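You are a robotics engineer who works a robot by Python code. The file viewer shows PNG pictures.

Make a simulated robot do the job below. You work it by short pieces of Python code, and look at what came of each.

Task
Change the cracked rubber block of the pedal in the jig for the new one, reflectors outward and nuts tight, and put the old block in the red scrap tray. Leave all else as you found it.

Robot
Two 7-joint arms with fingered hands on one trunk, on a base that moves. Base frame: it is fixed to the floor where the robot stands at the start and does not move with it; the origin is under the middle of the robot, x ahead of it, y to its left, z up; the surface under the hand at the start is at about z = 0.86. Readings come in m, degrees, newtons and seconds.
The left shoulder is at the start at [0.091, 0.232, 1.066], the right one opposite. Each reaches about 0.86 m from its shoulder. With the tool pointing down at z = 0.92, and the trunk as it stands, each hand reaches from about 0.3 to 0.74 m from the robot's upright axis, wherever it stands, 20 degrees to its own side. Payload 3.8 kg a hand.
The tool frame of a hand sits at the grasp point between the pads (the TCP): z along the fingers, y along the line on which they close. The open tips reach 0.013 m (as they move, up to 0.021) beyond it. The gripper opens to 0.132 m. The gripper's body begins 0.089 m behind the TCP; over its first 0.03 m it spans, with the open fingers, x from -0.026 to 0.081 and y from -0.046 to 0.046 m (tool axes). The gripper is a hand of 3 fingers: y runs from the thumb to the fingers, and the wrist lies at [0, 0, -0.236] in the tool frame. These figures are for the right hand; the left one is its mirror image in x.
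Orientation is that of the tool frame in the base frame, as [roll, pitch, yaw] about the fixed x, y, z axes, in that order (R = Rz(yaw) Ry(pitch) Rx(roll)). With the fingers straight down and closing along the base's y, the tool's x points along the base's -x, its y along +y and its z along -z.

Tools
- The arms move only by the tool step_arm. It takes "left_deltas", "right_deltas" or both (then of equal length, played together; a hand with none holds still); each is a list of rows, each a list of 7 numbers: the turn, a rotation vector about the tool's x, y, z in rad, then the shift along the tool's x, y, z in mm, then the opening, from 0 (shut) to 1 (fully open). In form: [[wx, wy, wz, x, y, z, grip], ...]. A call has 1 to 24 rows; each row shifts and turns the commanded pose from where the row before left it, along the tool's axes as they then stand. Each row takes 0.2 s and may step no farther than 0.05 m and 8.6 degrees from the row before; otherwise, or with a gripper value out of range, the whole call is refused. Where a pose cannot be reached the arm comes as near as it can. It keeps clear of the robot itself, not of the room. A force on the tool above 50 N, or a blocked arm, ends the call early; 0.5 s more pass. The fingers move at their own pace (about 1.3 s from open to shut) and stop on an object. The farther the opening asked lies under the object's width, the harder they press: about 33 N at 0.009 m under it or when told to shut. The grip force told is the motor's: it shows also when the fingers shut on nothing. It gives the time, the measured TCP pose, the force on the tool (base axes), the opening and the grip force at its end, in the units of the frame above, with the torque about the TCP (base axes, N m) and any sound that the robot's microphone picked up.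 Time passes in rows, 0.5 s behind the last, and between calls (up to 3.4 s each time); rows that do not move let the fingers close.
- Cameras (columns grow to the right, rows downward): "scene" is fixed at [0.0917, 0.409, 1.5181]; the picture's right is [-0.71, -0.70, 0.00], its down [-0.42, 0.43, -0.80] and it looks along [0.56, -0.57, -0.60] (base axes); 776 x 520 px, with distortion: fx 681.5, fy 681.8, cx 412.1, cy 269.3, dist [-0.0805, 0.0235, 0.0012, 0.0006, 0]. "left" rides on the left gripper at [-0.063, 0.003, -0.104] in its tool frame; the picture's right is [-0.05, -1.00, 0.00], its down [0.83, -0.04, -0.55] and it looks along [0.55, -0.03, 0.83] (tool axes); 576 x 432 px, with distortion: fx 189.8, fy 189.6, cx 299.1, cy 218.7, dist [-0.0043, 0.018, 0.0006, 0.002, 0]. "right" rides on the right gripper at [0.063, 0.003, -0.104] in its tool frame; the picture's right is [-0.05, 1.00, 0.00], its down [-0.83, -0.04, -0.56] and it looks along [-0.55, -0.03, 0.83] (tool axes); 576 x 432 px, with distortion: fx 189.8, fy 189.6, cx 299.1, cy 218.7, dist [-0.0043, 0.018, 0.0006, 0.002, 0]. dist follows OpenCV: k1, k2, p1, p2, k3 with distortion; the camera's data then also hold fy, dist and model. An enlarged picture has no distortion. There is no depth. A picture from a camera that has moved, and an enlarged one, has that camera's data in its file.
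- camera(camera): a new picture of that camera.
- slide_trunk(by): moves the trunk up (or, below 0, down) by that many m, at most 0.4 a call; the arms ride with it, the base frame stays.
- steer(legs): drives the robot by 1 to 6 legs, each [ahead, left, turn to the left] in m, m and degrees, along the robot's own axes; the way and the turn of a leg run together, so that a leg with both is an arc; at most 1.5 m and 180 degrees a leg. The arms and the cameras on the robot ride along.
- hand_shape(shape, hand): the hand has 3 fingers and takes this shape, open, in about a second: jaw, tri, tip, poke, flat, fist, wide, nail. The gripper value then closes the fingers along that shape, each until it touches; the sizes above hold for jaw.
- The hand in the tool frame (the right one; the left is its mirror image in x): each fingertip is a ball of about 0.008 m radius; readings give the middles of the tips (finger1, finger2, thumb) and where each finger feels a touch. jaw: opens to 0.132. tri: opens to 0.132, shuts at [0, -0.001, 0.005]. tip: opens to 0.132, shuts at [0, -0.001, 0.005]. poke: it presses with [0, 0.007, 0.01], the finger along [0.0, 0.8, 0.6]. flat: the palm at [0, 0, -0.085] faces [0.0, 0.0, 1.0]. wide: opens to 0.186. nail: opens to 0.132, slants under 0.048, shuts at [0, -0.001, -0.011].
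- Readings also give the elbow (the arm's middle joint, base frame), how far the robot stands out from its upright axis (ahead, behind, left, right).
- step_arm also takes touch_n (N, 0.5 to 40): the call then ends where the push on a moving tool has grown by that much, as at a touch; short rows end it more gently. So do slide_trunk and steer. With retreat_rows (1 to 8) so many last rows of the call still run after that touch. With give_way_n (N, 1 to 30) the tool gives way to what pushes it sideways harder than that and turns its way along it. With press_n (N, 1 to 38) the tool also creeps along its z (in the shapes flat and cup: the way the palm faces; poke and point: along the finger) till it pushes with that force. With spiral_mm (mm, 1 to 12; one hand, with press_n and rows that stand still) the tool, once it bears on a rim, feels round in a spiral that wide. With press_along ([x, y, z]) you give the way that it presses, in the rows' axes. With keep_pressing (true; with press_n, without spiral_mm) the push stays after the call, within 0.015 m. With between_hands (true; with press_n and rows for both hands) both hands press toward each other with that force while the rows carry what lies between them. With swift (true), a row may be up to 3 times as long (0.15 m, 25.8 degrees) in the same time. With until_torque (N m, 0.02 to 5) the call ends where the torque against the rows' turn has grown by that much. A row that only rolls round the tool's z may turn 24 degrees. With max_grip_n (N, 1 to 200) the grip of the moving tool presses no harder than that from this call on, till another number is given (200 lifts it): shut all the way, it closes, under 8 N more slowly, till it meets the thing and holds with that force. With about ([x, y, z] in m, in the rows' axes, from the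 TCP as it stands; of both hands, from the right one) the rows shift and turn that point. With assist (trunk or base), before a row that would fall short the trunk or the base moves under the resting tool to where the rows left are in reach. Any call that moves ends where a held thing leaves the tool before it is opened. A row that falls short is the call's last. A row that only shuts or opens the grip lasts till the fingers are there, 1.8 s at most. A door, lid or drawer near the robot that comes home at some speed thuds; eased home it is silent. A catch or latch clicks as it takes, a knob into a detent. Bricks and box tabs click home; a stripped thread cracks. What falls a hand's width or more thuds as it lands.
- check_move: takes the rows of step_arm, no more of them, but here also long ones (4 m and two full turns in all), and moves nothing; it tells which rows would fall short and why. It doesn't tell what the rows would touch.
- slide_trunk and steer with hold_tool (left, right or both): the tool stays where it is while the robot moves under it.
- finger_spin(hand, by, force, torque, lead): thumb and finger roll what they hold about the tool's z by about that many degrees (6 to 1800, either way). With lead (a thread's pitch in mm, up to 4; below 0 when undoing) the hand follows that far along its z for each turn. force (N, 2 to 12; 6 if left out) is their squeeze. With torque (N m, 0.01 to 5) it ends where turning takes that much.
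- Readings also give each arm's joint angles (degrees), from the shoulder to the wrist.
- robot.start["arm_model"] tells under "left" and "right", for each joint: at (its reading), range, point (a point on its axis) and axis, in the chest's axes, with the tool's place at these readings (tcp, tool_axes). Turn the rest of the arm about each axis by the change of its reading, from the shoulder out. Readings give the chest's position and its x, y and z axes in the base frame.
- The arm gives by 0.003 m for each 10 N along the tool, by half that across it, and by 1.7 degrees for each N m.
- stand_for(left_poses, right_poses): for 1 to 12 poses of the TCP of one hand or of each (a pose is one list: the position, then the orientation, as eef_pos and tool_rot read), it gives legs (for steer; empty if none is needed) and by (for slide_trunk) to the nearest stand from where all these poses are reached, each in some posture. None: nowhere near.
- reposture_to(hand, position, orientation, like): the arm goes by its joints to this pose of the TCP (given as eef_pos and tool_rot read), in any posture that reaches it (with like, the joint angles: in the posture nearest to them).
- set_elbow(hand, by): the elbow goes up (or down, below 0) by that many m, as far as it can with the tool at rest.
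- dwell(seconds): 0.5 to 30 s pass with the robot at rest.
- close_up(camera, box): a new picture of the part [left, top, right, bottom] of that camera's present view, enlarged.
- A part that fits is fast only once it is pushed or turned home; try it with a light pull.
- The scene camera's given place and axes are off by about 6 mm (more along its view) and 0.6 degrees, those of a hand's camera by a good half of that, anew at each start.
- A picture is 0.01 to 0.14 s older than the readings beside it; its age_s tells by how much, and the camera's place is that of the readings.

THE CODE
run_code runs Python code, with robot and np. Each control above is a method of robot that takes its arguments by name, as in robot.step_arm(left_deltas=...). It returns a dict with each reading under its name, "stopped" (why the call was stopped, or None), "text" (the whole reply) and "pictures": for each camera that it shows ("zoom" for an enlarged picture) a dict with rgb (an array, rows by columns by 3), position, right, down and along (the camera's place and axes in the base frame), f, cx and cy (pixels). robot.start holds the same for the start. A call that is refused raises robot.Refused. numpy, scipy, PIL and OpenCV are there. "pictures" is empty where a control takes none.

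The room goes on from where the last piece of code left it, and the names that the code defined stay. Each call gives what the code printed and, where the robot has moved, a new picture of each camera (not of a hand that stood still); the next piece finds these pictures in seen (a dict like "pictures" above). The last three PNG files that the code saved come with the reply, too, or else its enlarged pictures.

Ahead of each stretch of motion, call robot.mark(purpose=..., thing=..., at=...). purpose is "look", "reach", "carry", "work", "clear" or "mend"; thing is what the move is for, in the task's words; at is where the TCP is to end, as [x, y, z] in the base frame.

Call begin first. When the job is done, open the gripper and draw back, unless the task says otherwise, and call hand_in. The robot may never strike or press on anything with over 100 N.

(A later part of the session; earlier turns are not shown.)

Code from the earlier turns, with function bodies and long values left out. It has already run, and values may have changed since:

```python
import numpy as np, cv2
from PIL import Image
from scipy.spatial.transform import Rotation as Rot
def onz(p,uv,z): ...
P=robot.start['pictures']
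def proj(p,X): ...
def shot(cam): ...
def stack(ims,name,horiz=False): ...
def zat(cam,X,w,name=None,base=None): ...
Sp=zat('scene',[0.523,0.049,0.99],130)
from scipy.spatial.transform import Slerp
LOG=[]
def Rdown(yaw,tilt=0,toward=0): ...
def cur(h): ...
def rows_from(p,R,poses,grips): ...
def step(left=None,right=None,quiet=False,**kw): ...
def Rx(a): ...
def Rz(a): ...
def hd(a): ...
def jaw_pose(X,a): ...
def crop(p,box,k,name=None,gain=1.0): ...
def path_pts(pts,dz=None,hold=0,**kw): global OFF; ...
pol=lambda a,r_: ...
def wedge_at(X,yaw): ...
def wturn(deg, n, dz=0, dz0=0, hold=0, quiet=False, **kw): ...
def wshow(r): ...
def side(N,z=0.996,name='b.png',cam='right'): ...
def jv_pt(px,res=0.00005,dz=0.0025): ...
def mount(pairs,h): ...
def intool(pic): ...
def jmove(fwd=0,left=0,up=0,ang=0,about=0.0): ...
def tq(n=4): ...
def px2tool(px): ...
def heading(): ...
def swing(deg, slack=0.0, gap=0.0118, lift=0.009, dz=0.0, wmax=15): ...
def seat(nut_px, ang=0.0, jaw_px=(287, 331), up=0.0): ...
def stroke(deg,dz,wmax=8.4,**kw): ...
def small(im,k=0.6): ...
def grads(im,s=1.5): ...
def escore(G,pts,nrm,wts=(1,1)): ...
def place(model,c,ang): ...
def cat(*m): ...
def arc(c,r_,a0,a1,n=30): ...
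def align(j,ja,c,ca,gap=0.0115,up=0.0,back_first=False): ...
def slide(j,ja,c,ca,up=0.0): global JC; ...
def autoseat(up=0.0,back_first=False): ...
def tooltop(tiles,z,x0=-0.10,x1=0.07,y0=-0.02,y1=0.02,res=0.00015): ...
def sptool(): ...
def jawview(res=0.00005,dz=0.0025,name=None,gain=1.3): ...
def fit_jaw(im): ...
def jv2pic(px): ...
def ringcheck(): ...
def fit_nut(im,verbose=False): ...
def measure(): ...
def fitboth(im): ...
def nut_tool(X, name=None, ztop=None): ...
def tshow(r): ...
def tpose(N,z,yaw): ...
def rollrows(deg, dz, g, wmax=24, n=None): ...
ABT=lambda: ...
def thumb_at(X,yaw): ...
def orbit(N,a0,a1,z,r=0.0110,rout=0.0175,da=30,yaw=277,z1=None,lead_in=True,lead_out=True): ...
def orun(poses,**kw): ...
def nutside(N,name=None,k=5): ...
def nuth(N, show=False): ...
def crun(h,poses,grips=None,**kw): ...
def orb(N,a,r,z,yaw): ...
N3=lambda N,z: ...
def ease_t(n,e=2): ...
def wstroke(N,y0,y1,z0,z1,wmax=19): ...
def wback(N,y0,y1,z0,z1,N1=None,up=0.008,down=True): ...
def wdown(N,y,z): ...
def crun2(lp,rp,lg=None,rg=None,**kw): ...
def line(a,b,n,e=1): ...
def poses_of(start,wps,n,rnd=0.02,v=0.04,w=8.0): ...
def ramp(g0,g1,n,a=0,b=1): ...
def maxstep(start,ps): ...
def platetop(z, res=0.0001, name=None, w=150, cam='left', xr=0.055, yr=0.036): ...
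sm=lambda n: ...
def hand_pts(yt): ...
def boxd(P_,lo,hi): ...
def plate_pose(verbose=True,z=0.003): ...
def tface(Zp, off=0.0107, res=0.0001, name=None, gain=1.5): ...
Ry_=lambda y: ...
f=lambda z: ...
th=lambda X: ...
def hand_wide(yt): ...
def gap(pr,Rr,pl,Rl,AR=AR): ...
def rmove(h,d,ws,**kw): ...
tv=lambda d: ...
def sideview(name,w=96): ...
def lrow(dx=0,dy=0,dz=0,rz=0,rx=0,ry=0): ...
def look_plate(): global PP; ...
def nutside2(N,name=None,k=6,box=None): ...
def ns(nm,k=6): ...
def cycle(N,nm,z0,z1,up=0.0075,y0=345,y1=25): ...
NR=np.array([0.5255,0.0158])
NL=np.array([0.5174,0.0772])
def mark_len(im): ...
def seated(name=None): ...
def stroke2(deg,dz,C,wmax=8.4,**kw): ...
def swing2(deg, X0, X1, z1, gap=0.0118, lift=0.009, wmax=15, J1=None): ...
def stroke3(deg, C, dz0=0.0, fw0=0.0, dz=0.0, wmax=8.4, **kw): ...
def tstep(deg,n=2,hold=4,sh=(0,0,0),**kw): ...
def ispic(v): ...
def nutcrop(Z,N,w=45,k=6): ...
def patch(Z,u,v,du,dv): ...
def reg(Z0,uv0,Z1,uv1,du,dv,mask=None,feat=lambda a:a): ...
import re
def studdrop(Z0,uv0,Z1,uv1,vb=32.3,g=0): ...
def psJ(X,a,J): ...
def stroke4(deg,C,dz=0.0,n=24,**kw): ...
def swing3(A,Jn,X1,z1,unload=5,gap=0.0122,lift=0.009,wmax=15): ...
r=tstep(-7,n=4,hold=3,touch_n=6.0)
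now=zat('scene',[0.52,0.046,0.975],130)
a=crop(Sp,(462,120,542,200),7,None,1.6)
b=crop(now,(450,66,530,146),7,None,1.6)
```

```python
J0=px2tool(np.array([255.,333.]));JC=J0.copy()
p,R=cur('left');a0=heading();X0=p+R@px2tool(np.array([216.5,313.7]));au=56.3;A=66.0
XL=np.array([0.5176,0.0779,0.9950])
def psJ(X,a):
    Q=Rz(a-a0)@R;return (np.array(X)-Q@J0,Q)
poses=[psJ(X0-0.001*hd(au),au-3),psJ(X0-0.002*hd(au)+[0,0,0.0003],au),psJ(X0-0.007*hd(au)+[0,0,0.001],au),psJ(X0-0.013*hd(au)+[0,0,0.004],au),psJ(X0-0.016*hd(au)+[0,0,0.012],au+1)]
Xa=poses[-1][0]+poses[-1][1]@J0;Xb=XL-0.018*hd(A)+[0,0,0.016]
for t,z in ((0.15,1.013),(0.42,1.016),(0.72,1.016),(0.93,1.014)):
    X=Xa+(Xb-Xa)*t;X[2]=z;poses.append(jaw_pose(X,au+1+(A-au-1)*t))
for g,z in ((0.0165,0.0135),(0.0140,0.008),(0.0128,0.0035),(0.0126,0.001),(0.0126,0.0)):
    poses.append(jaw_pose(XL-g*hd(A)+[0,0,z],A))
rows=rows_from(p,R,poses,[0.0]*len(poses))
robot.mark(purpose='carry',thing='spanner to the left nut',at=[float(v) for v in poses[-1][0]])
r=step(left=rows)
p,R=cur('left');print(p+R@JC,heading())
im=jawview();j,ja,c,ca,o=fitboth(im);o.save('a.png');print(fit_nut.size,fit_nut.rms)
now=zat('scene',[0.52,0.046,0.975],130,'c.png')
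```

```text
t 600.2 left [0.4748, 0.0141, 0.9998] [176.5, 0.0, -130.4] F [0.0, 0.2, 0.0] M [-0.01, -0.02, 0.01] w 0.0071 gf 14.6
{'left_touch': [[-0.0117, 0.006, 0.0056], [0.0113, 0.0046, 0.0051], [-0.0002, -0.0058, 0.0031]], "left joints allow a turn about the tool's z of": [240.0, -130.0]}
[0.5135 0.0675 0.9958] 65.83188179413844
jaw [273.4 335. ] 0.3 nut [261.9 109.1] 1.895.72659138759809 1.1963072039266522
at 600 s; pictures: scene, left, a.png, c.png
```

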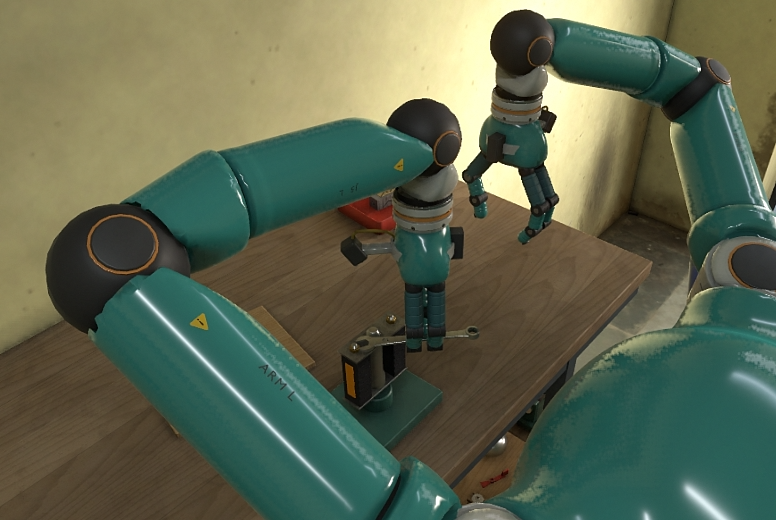

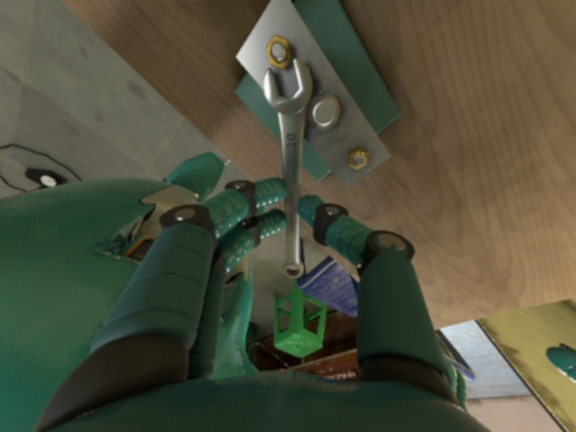

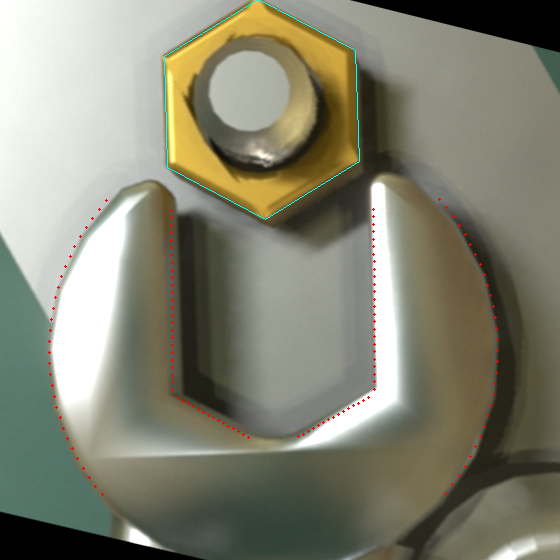

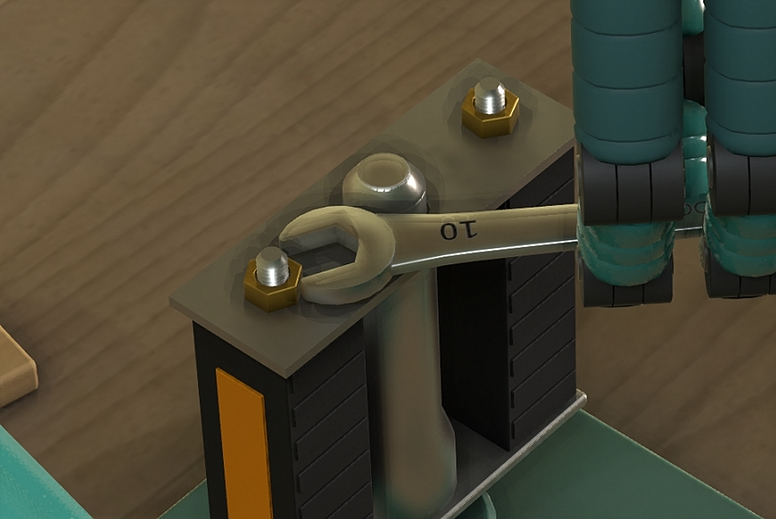

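```python
robot.mark(purpose='work',thing='left nut: tighten',at=[0.462,0.045,0.999])
r,o=autoseat(up=-0.0012)
j,ja,c,ca=seated('b.png');print('nut heading',heading()+ca)
assert abs(c[0]-j[0])<15 and j[1]-c[1]<60
JC=px2tool(c)
r=tstep(-30,n=10,hold=3,touch_n=7.0)
print(r['stopped'],r['left_ft_force'])
jawview(name='a.png')
now=zat('scene',[0.52,0.046,0.975],130,'c.png')
```

```text
jaw [273.4 335. ] 0.3 nut [262.  109.2] 1.8   nut half-width 95.8 rms 1.2
jaw [276.9 332.8] 0.1 nut [284.2 105.5] 0.1   nut half-width 97.2 rms 1.2
slide None [0.7, 0.5, -1.0] [0.4793, 0.0221, 0.9985]
seated: jaw [276.6 332.2] 0.2 nut [269.9 300.1] -0.0 size 97.8 rms 1.3 heading 67.6
nut heading 67.5932966540947
stopped in row 9 (left hand): the force on the tool changed by as much T 0.12 F along -0.2 lat -1.1 z -0.6 M [-0.03, 0.04, 0.04] w 0.0065 {}
seated: jaw [230.  331.8] 2.2 nut [223.1 304.6] 7.3 size 99.2 rms 1.6 heading 45.9
   nut heading 53.2 [0.5165 0.0782 0.995 ]
stopped in row 9 (left hand): the force on the tool changed by as much as was asked; the commanded pose now lies on the row's line, as far along as the tool got [0.7, -0.9, -0.6]
at 605 s; pictures: scene, left, b.png, a.png, c.png
```

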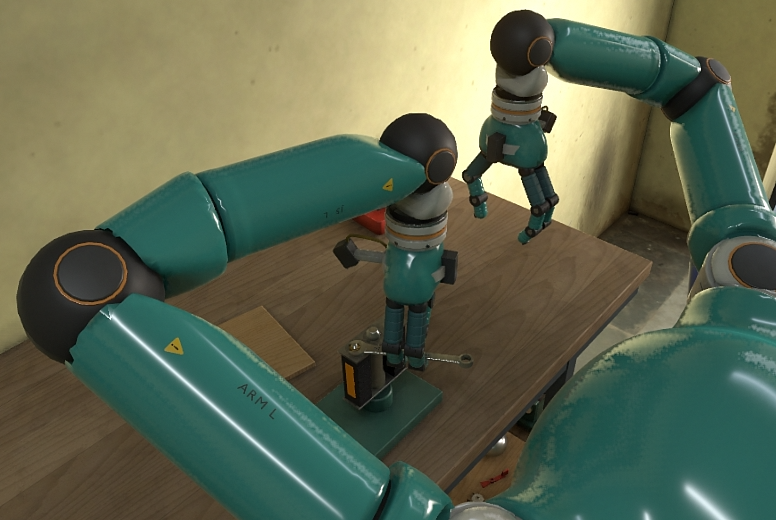

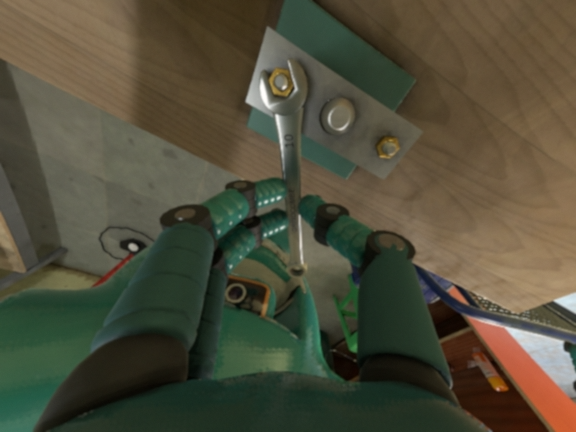

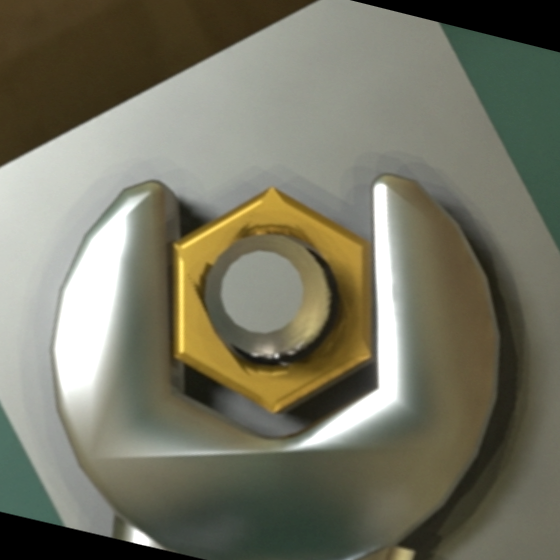

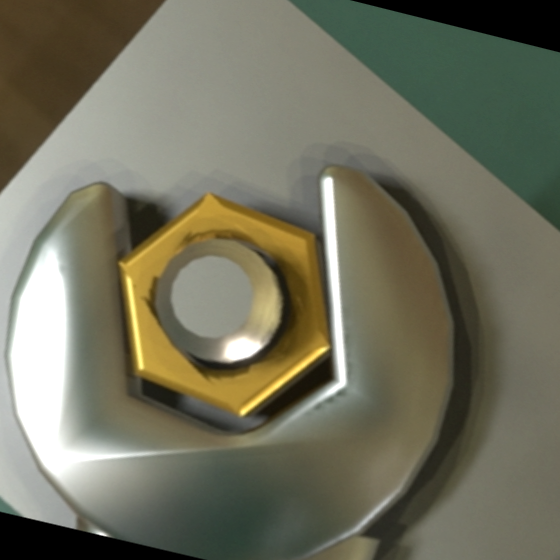

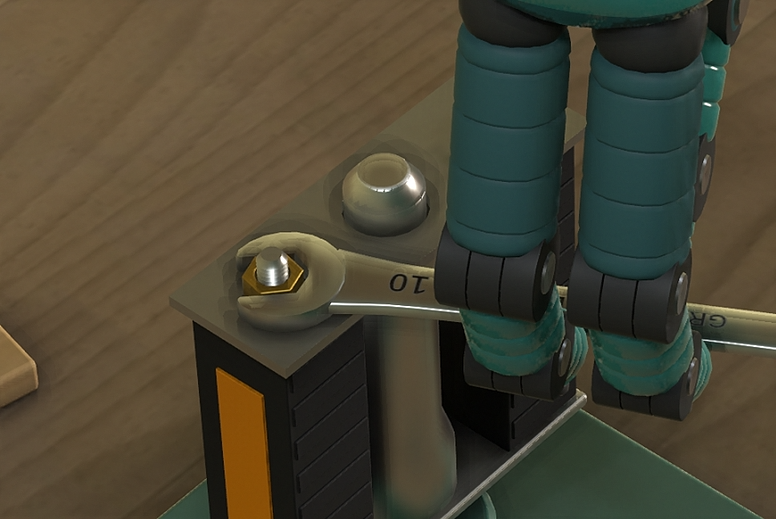

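```python
J0=px2tool(np.array([262.,333.]));JC=J0.copy()
p,R=cur('left');a0=heading();X0=p+R@px2tool(np.array([223.1,304.6]));au=52.7;A=-80.2
def psJ(X,a):
    Q=Rz(a-a0)@R;return (np.array(X)-Q@J0,Q)
poses=[psJ(X0-0.0015*hd(au),au-3),psJ(X0-0.003*hd(au)+[0,0,0.0005],au),psJ(X0-0.008*hd(au)+[0,0,0.002],au),psJ(X0-0.012*hd(au)+[0,0,0.008],au),psJ(X0-0.013*hd(au)+[0,0,0.019],au-2)]
Xa=poses[-1][0]+poses[-1][1]@J0;Xb=np.array([0.6775,0.0857,0.899]);n=19
for i,t in enumerate(ease_t(n,2)):
    s=t*t*(3-2*t)*0.5+0.5*t;u=(i+1)/n
    X=Xa+(Xb-Xa)*s
    up=np.sin(min(u/0.16,1)*np.pi/2);dn=0.5-0.5*np.cos(np.pi*np.clip((u-0.45)/0.55,0,1))
    X[2]=(Xa[2]+(1.028-Xa[2])*up)*(1-dn)+Xb[2]*dn
    poses.append(jaw_pose(X,au-2+(A-au+2)*t))
for q,Q in poses: print(q.round(3),(q+Q@JC).round(3),(q-Q@JC).round(3))
rows=rows_from(p,R,poses,[0.0]*len(poses))
print(np.degrees(np.linalg.norm(np.array(rows)[:,:3],axis=1)).round(1));print(robot.check_move(left_deltas=rows)['text'])
```

```text
[0.463 0.037 0.999] [0.516 0.077 0.995] [ 0.411 -0.004  1.003]
[0.465 0.033 1.   ] [0.515 0.076 0.995] [ 0.415 -0.01   1.004]
[0.462 0.029 1.001] [0.512 0.072 0.997] [ 0.412 -0.014  1.005]
[0.459 0.026 1.007] [0.509 0.069 1.003] [ 0.409 -0.017  1.011]
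[0.457 0.027 1.018] [0.509 0.068 1.014] [ 0.406 -0.015  1.022]
[0.457 0.029 1.025] [0.51  0.068 1.021] [ 0.404 -0.01   1.029]
[0.458 0.034 1.03 ] [0.514 0.068 1.026] [ 0.401 -0.     1.034]
[0.461 0.043 1.032] [0.521 0.069 1.028] [0.4   0.016 1.036]
[0.467 0.052 1.032] [0.53  0.07  1.028] [0.403 0.034 1.036]
[0.475 0.062 1.032] [0.54  0.071 1.028] [0.409 0.052 1.036]
[0.485 0.072 1.032] [0.551 0.072 1.028] [0.419 0.071 1.036]
[0.497 0.082 1.032] [0.562 0.074 1.028] [0.431 0.09  1.036]
[0.511 0.092 1.032] [0.574 0.075 1.028] [0.447 0.109 1.036]
[0.526 0.102 1.031] [0.587 0.076 1.027] [0.465 0.127 1.035]
[0.543 0.111 1.026] [0.599 0.077 1.022] [0.486 0.145 1.03 ]
[0.56  0.12  1.015] [0.612 0.079 1.011] [0.508 0.161 1.019]
[0.578 0.128 1.   ] [0.624 0.08  0.996] [0.532 0.175 1.004]
[0.597 0.135 0.982] [0.635 0.081 0.978] [0.558 0.188 0.986]
[0.615 0.141 0.963] [0.646 0.082 0.959] [0.584 0.199 0.967]
[0.633 0.145 0.944] [0.656 0.083 0.94 ] [0.61  0.207 0.948]
[0.65  0.149 0.928] [0.665 0.084 0.924] [0.636 0.213 0.932]
[0.666 0.151 0.914] [0.672 0.085 0.91 ] [0.661 0.217 0.918]
[0.676 0.152 0.906] [0.676 0.086 0.902] [0.676 0.218 0.91 ]
[0.68  0.152 0.903] [0.678 0.086 0.899] [0.683 0.218 0.907]
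[3.8 3.  0.  0.  2.  2.2 5.  7.8 7.8 7.8 7.8 7.8 7.8 7.8 7.8 7.8 7.8 7.8
 7.8 7.8 7.8 7.8 5.  2.2]
every row is in reach
left fingertips at the last pose, as now bent (base frame): [[0.692, 0.137, 0.899], [0.693, 0.161, 0.899], [0.671, 0.152, 0.898]]
at 605 s; pictures: scene
```

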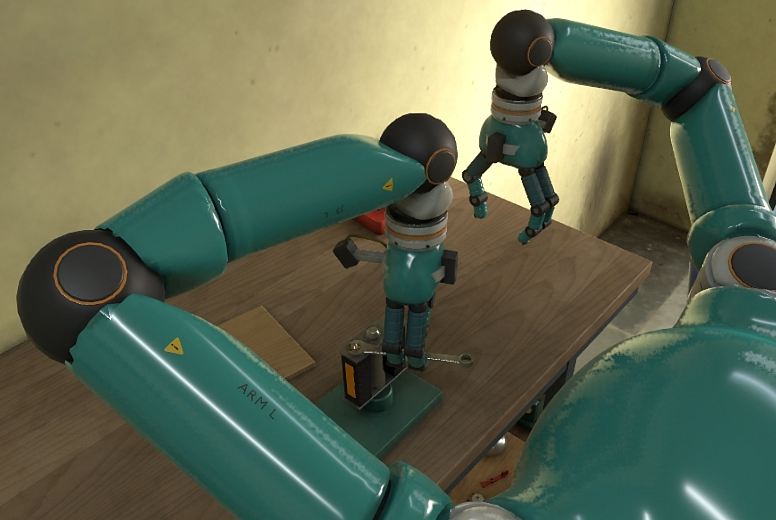

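```python
robot.mark(purpose='carry',thing='spanner back to its rests',at=[0.680,0.152,0.885])
r=step(left=rows)
p,R=cur('left');print(p+R@JC,heading())
now=zat('scene',[0.52,0.046,0.975],130)
print(studdrop(Sp,(277.5,303.3),now,(271.6,252.5)),studdrop(Sp,(501.5,137.0),now,(489.0,82.7),vb=30.7,g=0))
stack([crop(Sp,(238,290,318,370),7,None,1.6),crop(now,(232,239,312,319),7,None,1.6)],'a.png',True)
stack([crop(Sp,(462,120,542,200),7,None,1.6),crop(now,(450,66,530,146),7,None,1.6)],'b.png',True)
Image.fromarray(now['rgb']).save('c.png')
```

```text
t 609.7 left [0.6824, 0.1499, 0.9021] [176.6, 0.0, 83.1] F [-1.2, 0.7, -0.4] M [-0.02, -0.01, 0.01] w 0.0063 gf 15.3
{'left_touch': [[-0.0119, 0.0057, 0.0036], [0.0107, 0.0053, 0.005], [0.0007, -0.0059, 0.0032]], "left joints allow a turn about the tool's z of": [40.0, -300.0]}
[0.6793 0.084  0.8981] -80.66808632265207
(array([ -6.2 , -50.78]), array([-0.23,  0.89]), np.float64(0.017), np.float64(0.013)) (array([-12.63, -54.24]), array([-0.23,  0.09]), np.float64(0.01), np.float64(0.015))
at 610 s; pictures: scene, left, a.png, b.png, c.png
```

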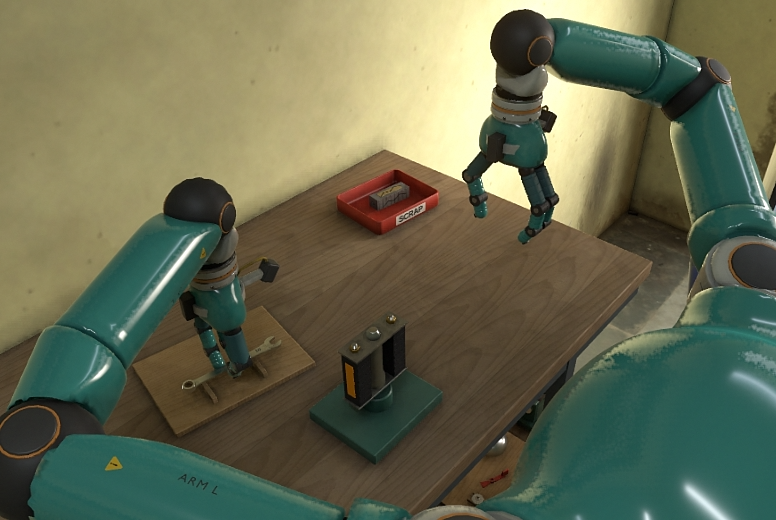

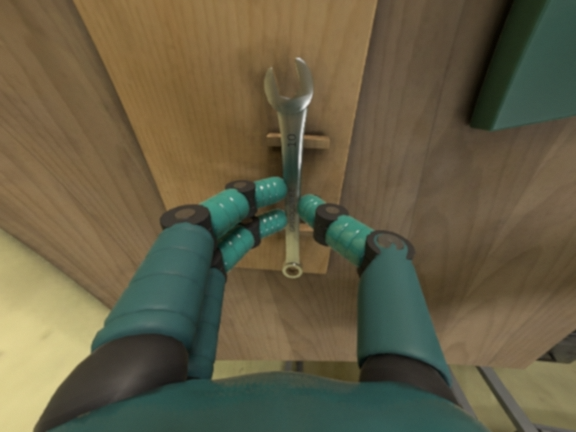

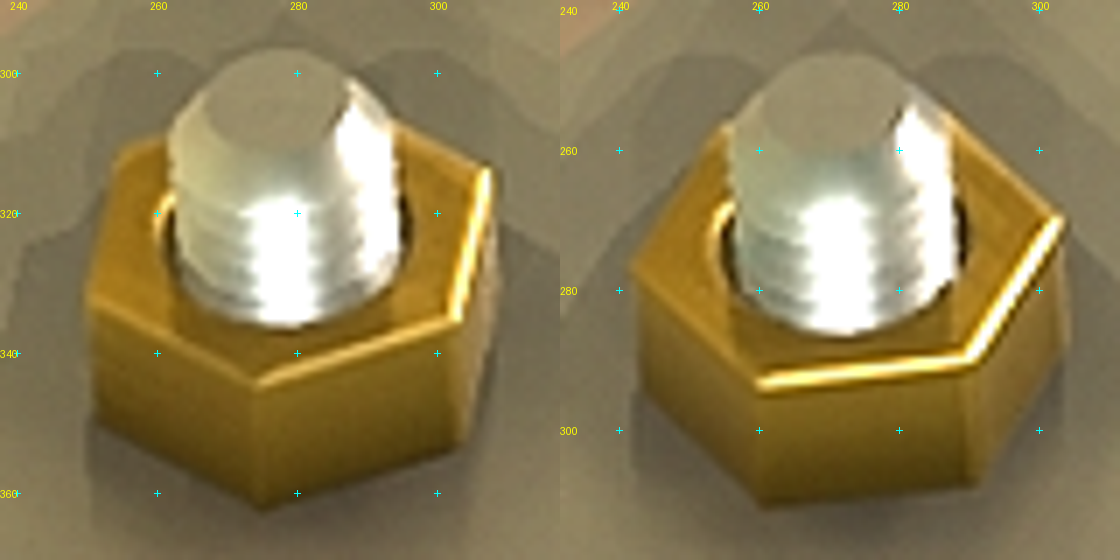

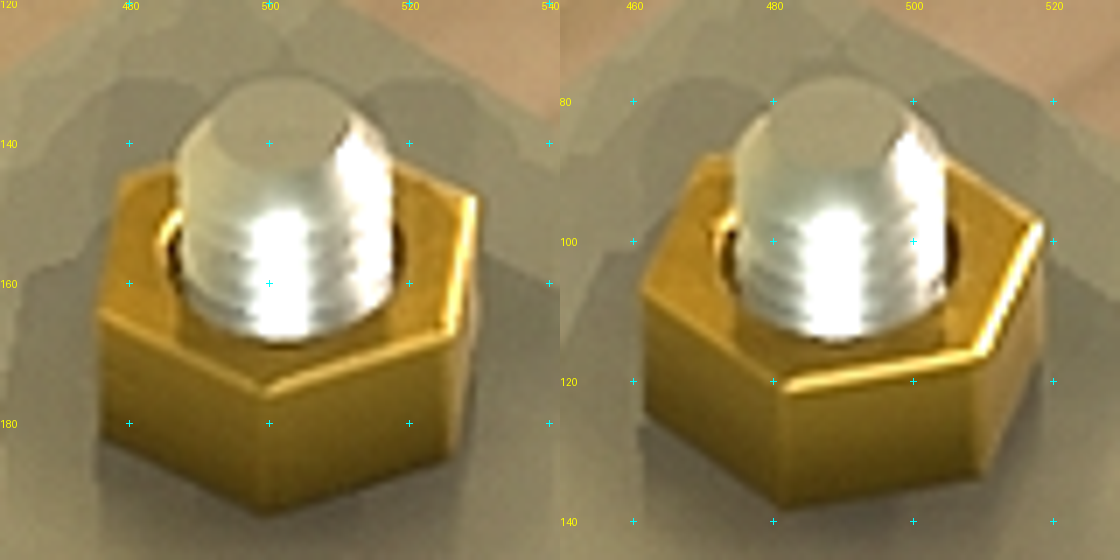

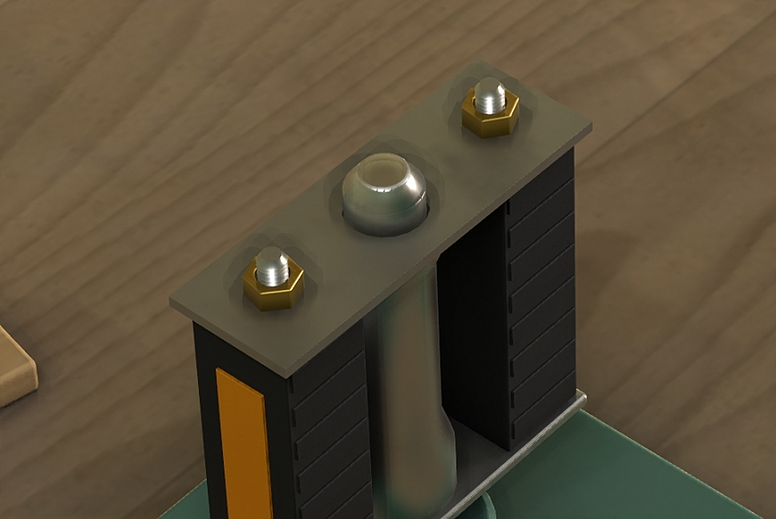

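```python
zr=zat('right',[0.522,0.03,0.975],96)
def sidecrop(Z,N,w=40,k=7):
    u,v=proj(Z,np.r_[N[:2],0.997]).astype(int);return crop(Z,(u-w,v-w,u+w,v+w),k,None,1.5)
stack([sidecrop(zr,NR),sidecrop(zr,NL)],'a.png',True)
zat('right',[0.525,0.01,0.945],110,'b.png')
zat('scene',[0.52,0.046,0.93],220,'c.png')
```

```text
at 610 s; pictures: a.png, b.png, c.png
```

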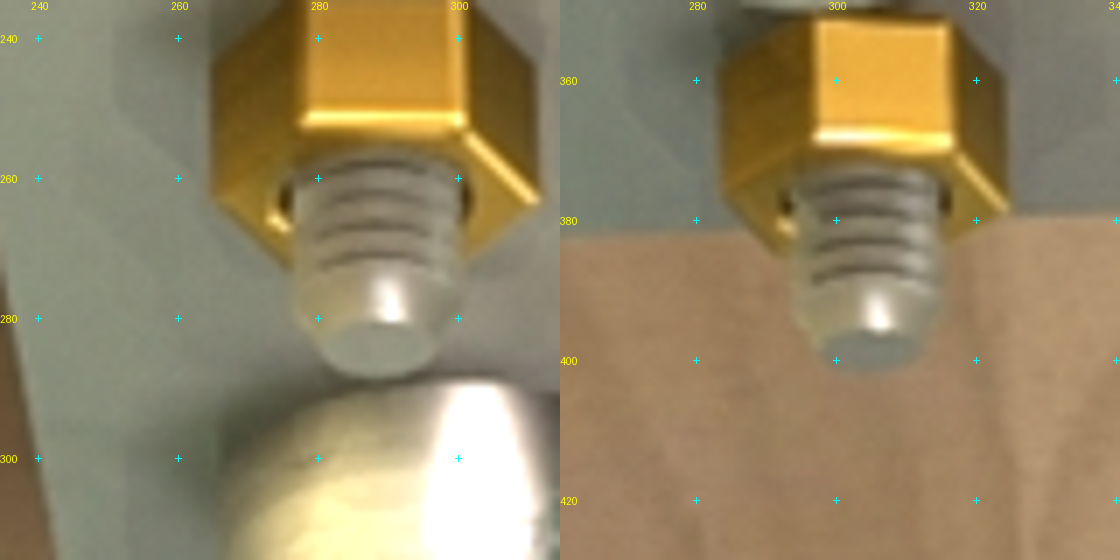

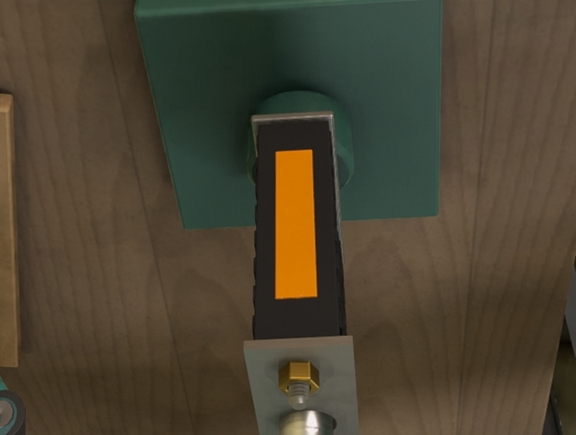

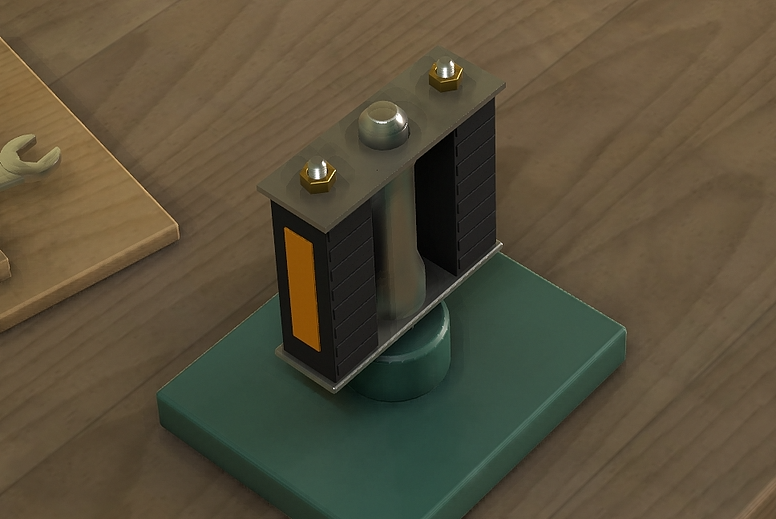

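```python
print([ (i,l) for i,q in enumerate(LOG) for l in q['text'].split('\n') if re.search('crack|sound|click|thud|heard|microph|creak',l,re.I)])
p,R=cur('left');Rt=Rdown(84.2)@Rx(-3.4);pt=np.array([0.6800,0.1518,0.8835])
sl=Slerp([0,1],Rot.from_matrix([R,Rt]))
poses=[]
for f,z in ((0.35,0.899),(0.75,0.8945),(1,0.8905),(1,0.8875),(1,0.8858),(1,0.8845),(1,0.8835)):
    q=p+(pt-p)*f;q[2]=z;poses.append((q,sl(f).as_matrix()))
robot.mark(purpose='carry',thing='spanner back to its rests',at=[0.680,0.152,0.885])
r=step(left=rows_from(p,R,poses,[0.0]*len(poses)),touch_n=2.5)
zat('scene',[0.68,0.15,0.885],200,'a.png')
```

```text
[]
t 611.5 left [0.6791, 0.1526, 0.8858] [176.3, 0.0, 84.3] F [-0.1, 0.6, 1.1] M [-0.03, 0.0, 0.01] w 0.0066 gf 14.9
{'left_touch': [[-0.0113, 0.005, 0.0043], [0.0113, 0.0052, 0.005], [-0.0002, -0.0064, 0.0037]], "left joints allow a turn about the tool's z of": [40.0, -300.0]}
at 611 s; pictures: scene, left, a.png
```

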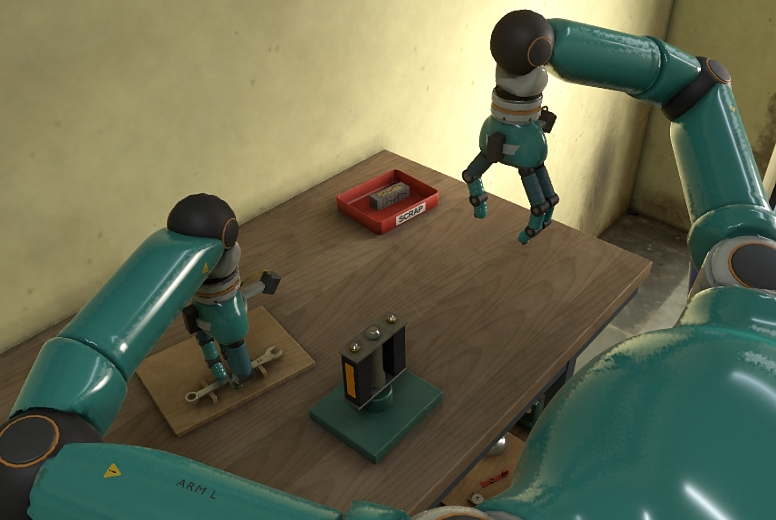

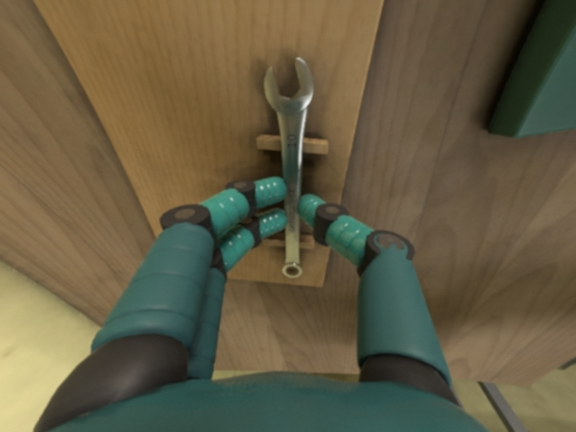

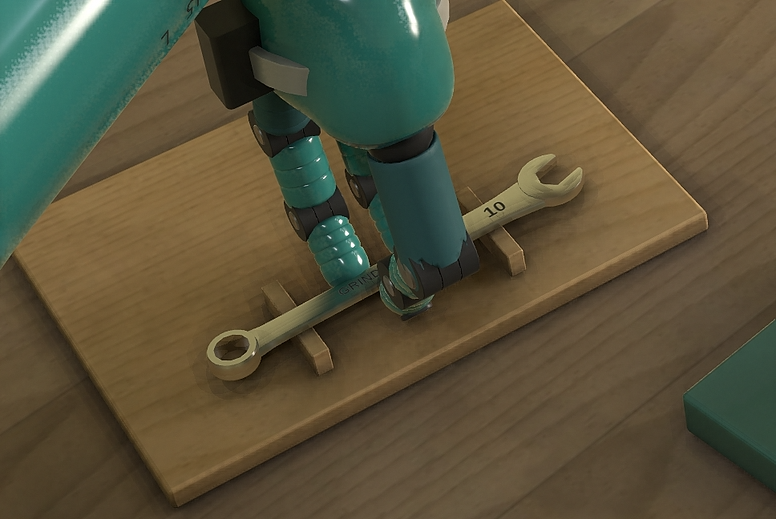

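```python
p,R=cur('left');pr,Rr=cur('right')
lp=[(p,R)]*4+[(p+[0,0,0.004],R),(p+[0,0,0.014],R)];lg=[0.08,0.16,0.25,0.32,0.38,0.44]
end=np.array([0.60,0.22,1.06]);a=lp[-1][0];n=8
for i,t in enumerate(ease_t(n,2)):
    q=a+(end-a)*t*t;q[2]=a[2]+(end[2]-a[2])*t;lp.append((q,R));lg.append(0.44+0.56*(i+1)/n)
endr=pr+[-0.03,-0.03,0.04]
rp=[(pr,Rr)]*6+[(pr+(endr-pr)*t,Rr) for t in ease_t(n,2)];rg=[0.45]*6+[0.45+0.55*(i+1)/n for i in range(n)]
robot.mark(purpose='clear',thing='spanner',at=[float(v) for v in end])
r=step(left=rows_from(p,R,lp,lg),right=rows_from(pr,Rr,rp,rg))
zat('scene',[0.62,0.10,0.90],380,'a.png');zat('scene',[0.72,-0.22,0.88],200,'b.png');zat('right',[0.525,0.02,0.95],130,'c.png')
```

```text
t 616.0 left [0.6007, 0.2205, 1.0571] [176.3, 0.0, 84.4] F [-0.8, -0.2, -0.1] M [-0.03, -0.02, 0.0] w 0.1319 gf 0.0
t 616.0 right [0.4997, -0.2313, 1.068] [179.7, 0.8, -85.7] F [-0.2, 0.9, -0.1] M [0.02, 0.0, 0.01] w 0.1285 gf 0.1
{"left joints allow a turn about the tool's z of": [50.0, -300.0], "right joints allow a turn about the tool's z of": [290.0, -60.0]}
at 616 s; pictures: scene, right, left, a.png, b.png, c.png
```

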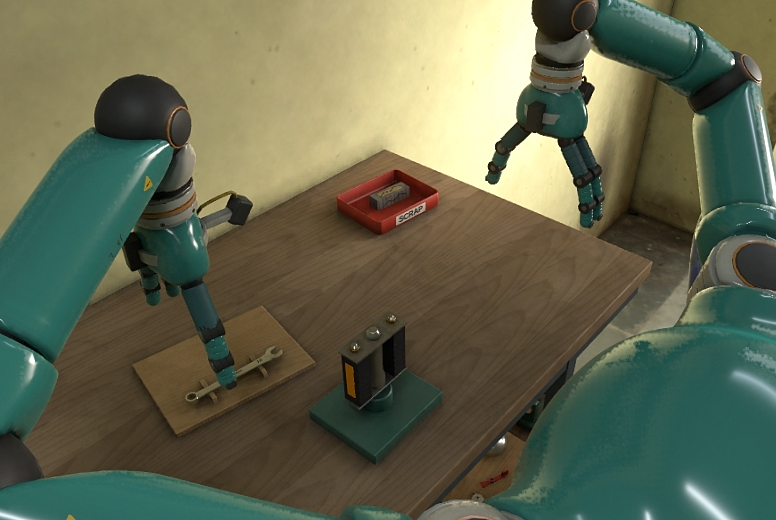

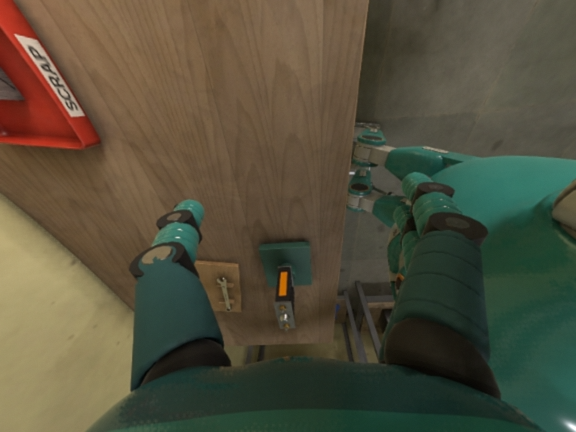

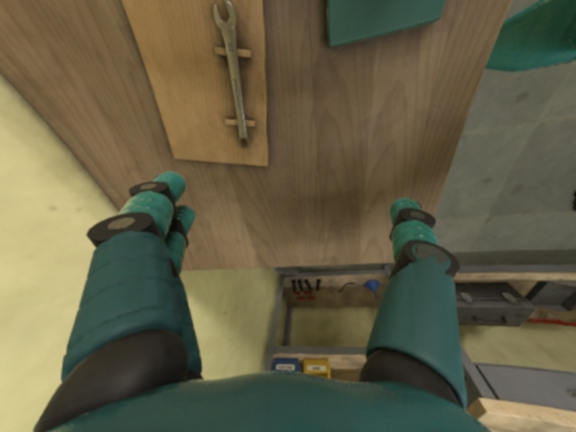

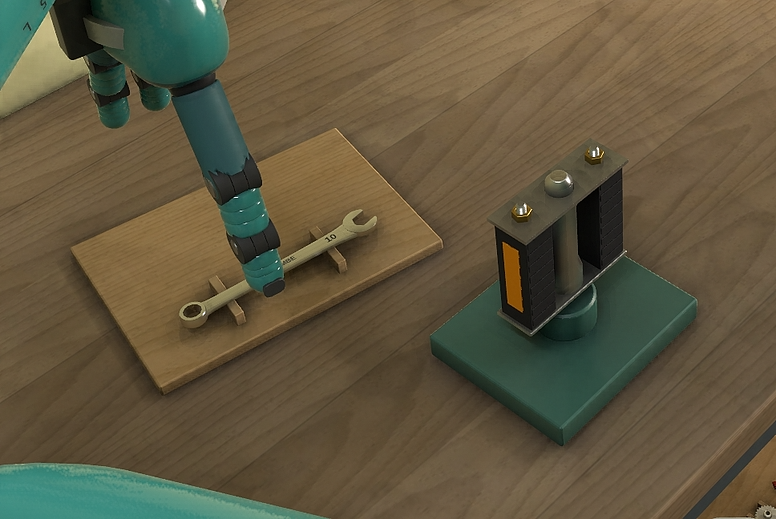

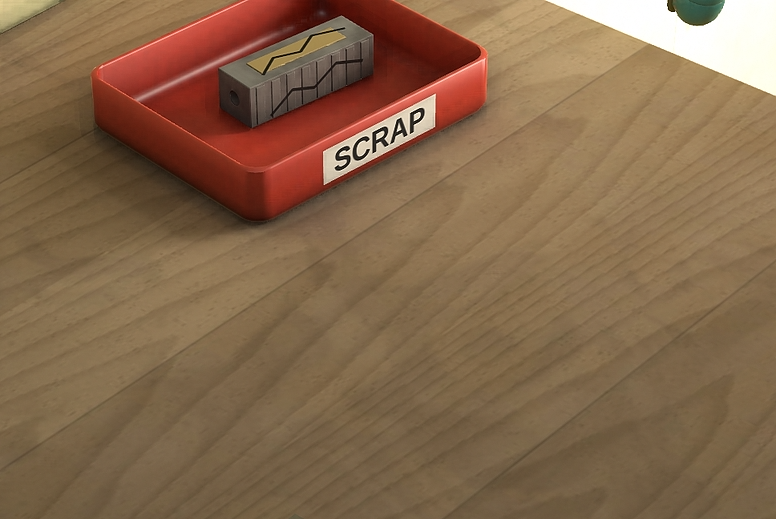

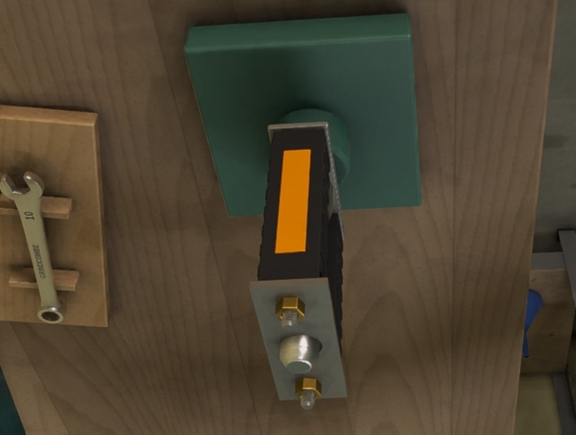

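```python
stack([Image.fromarray(P['scene']['rgb']),Image.fromarray(shot('scene')['rgb'])],'a.png')
print([ (i,l) for i,q in enumerate(LOG) for l in q['text'].split('\n') if re.search('crack|sound|click|thud|heard|microph|creak',l,re.I)])
now=zat('scene',[0.52,0.046,0.975],130)
for nm,a,b in (('L',(277.5,303.3),(271.3,252.5)),('R',(501.5,137.0),(488.9,82.8))):
    print(nm,onz(Sp,a,1.002).round(4),onz(now,b,1.002).round(4))
```

```text
[]
L [0.5186 0.0808 1.002 ] [0.5149 0.0782 1.002 ]
R [0.523  0.0196 1.002 ] [0.5207 0.0171 1.002 ]
at 616 s; pictures: a.png
```

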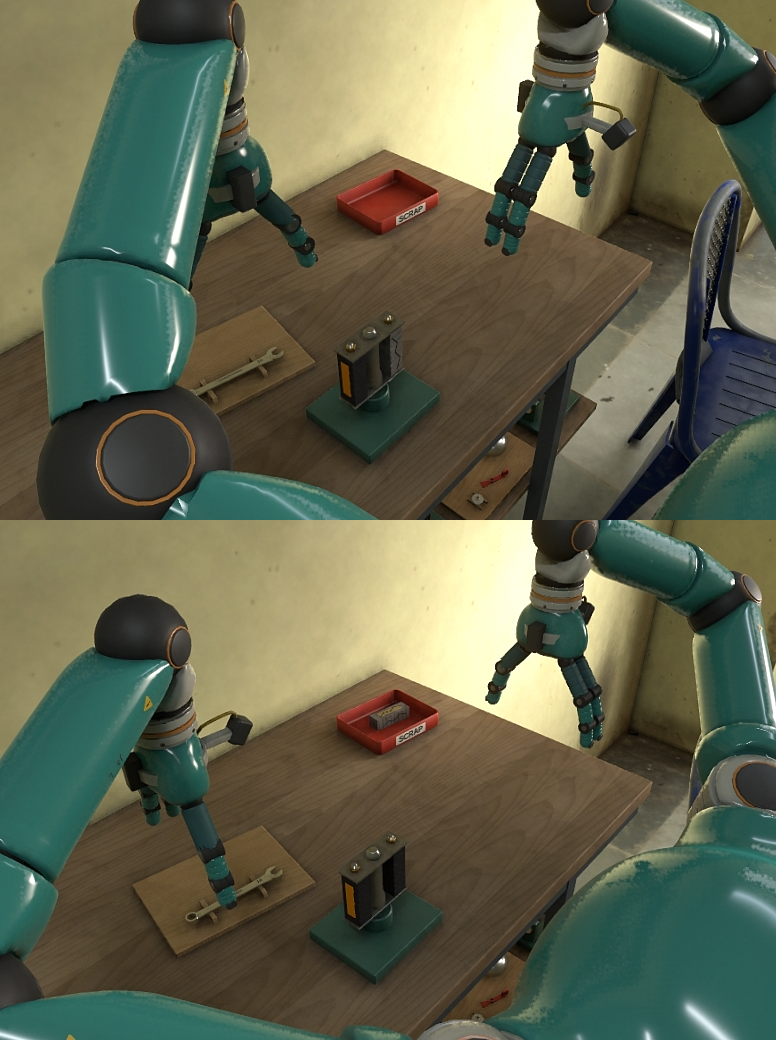

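Request:
hand_in()

```text
Handed in.
```

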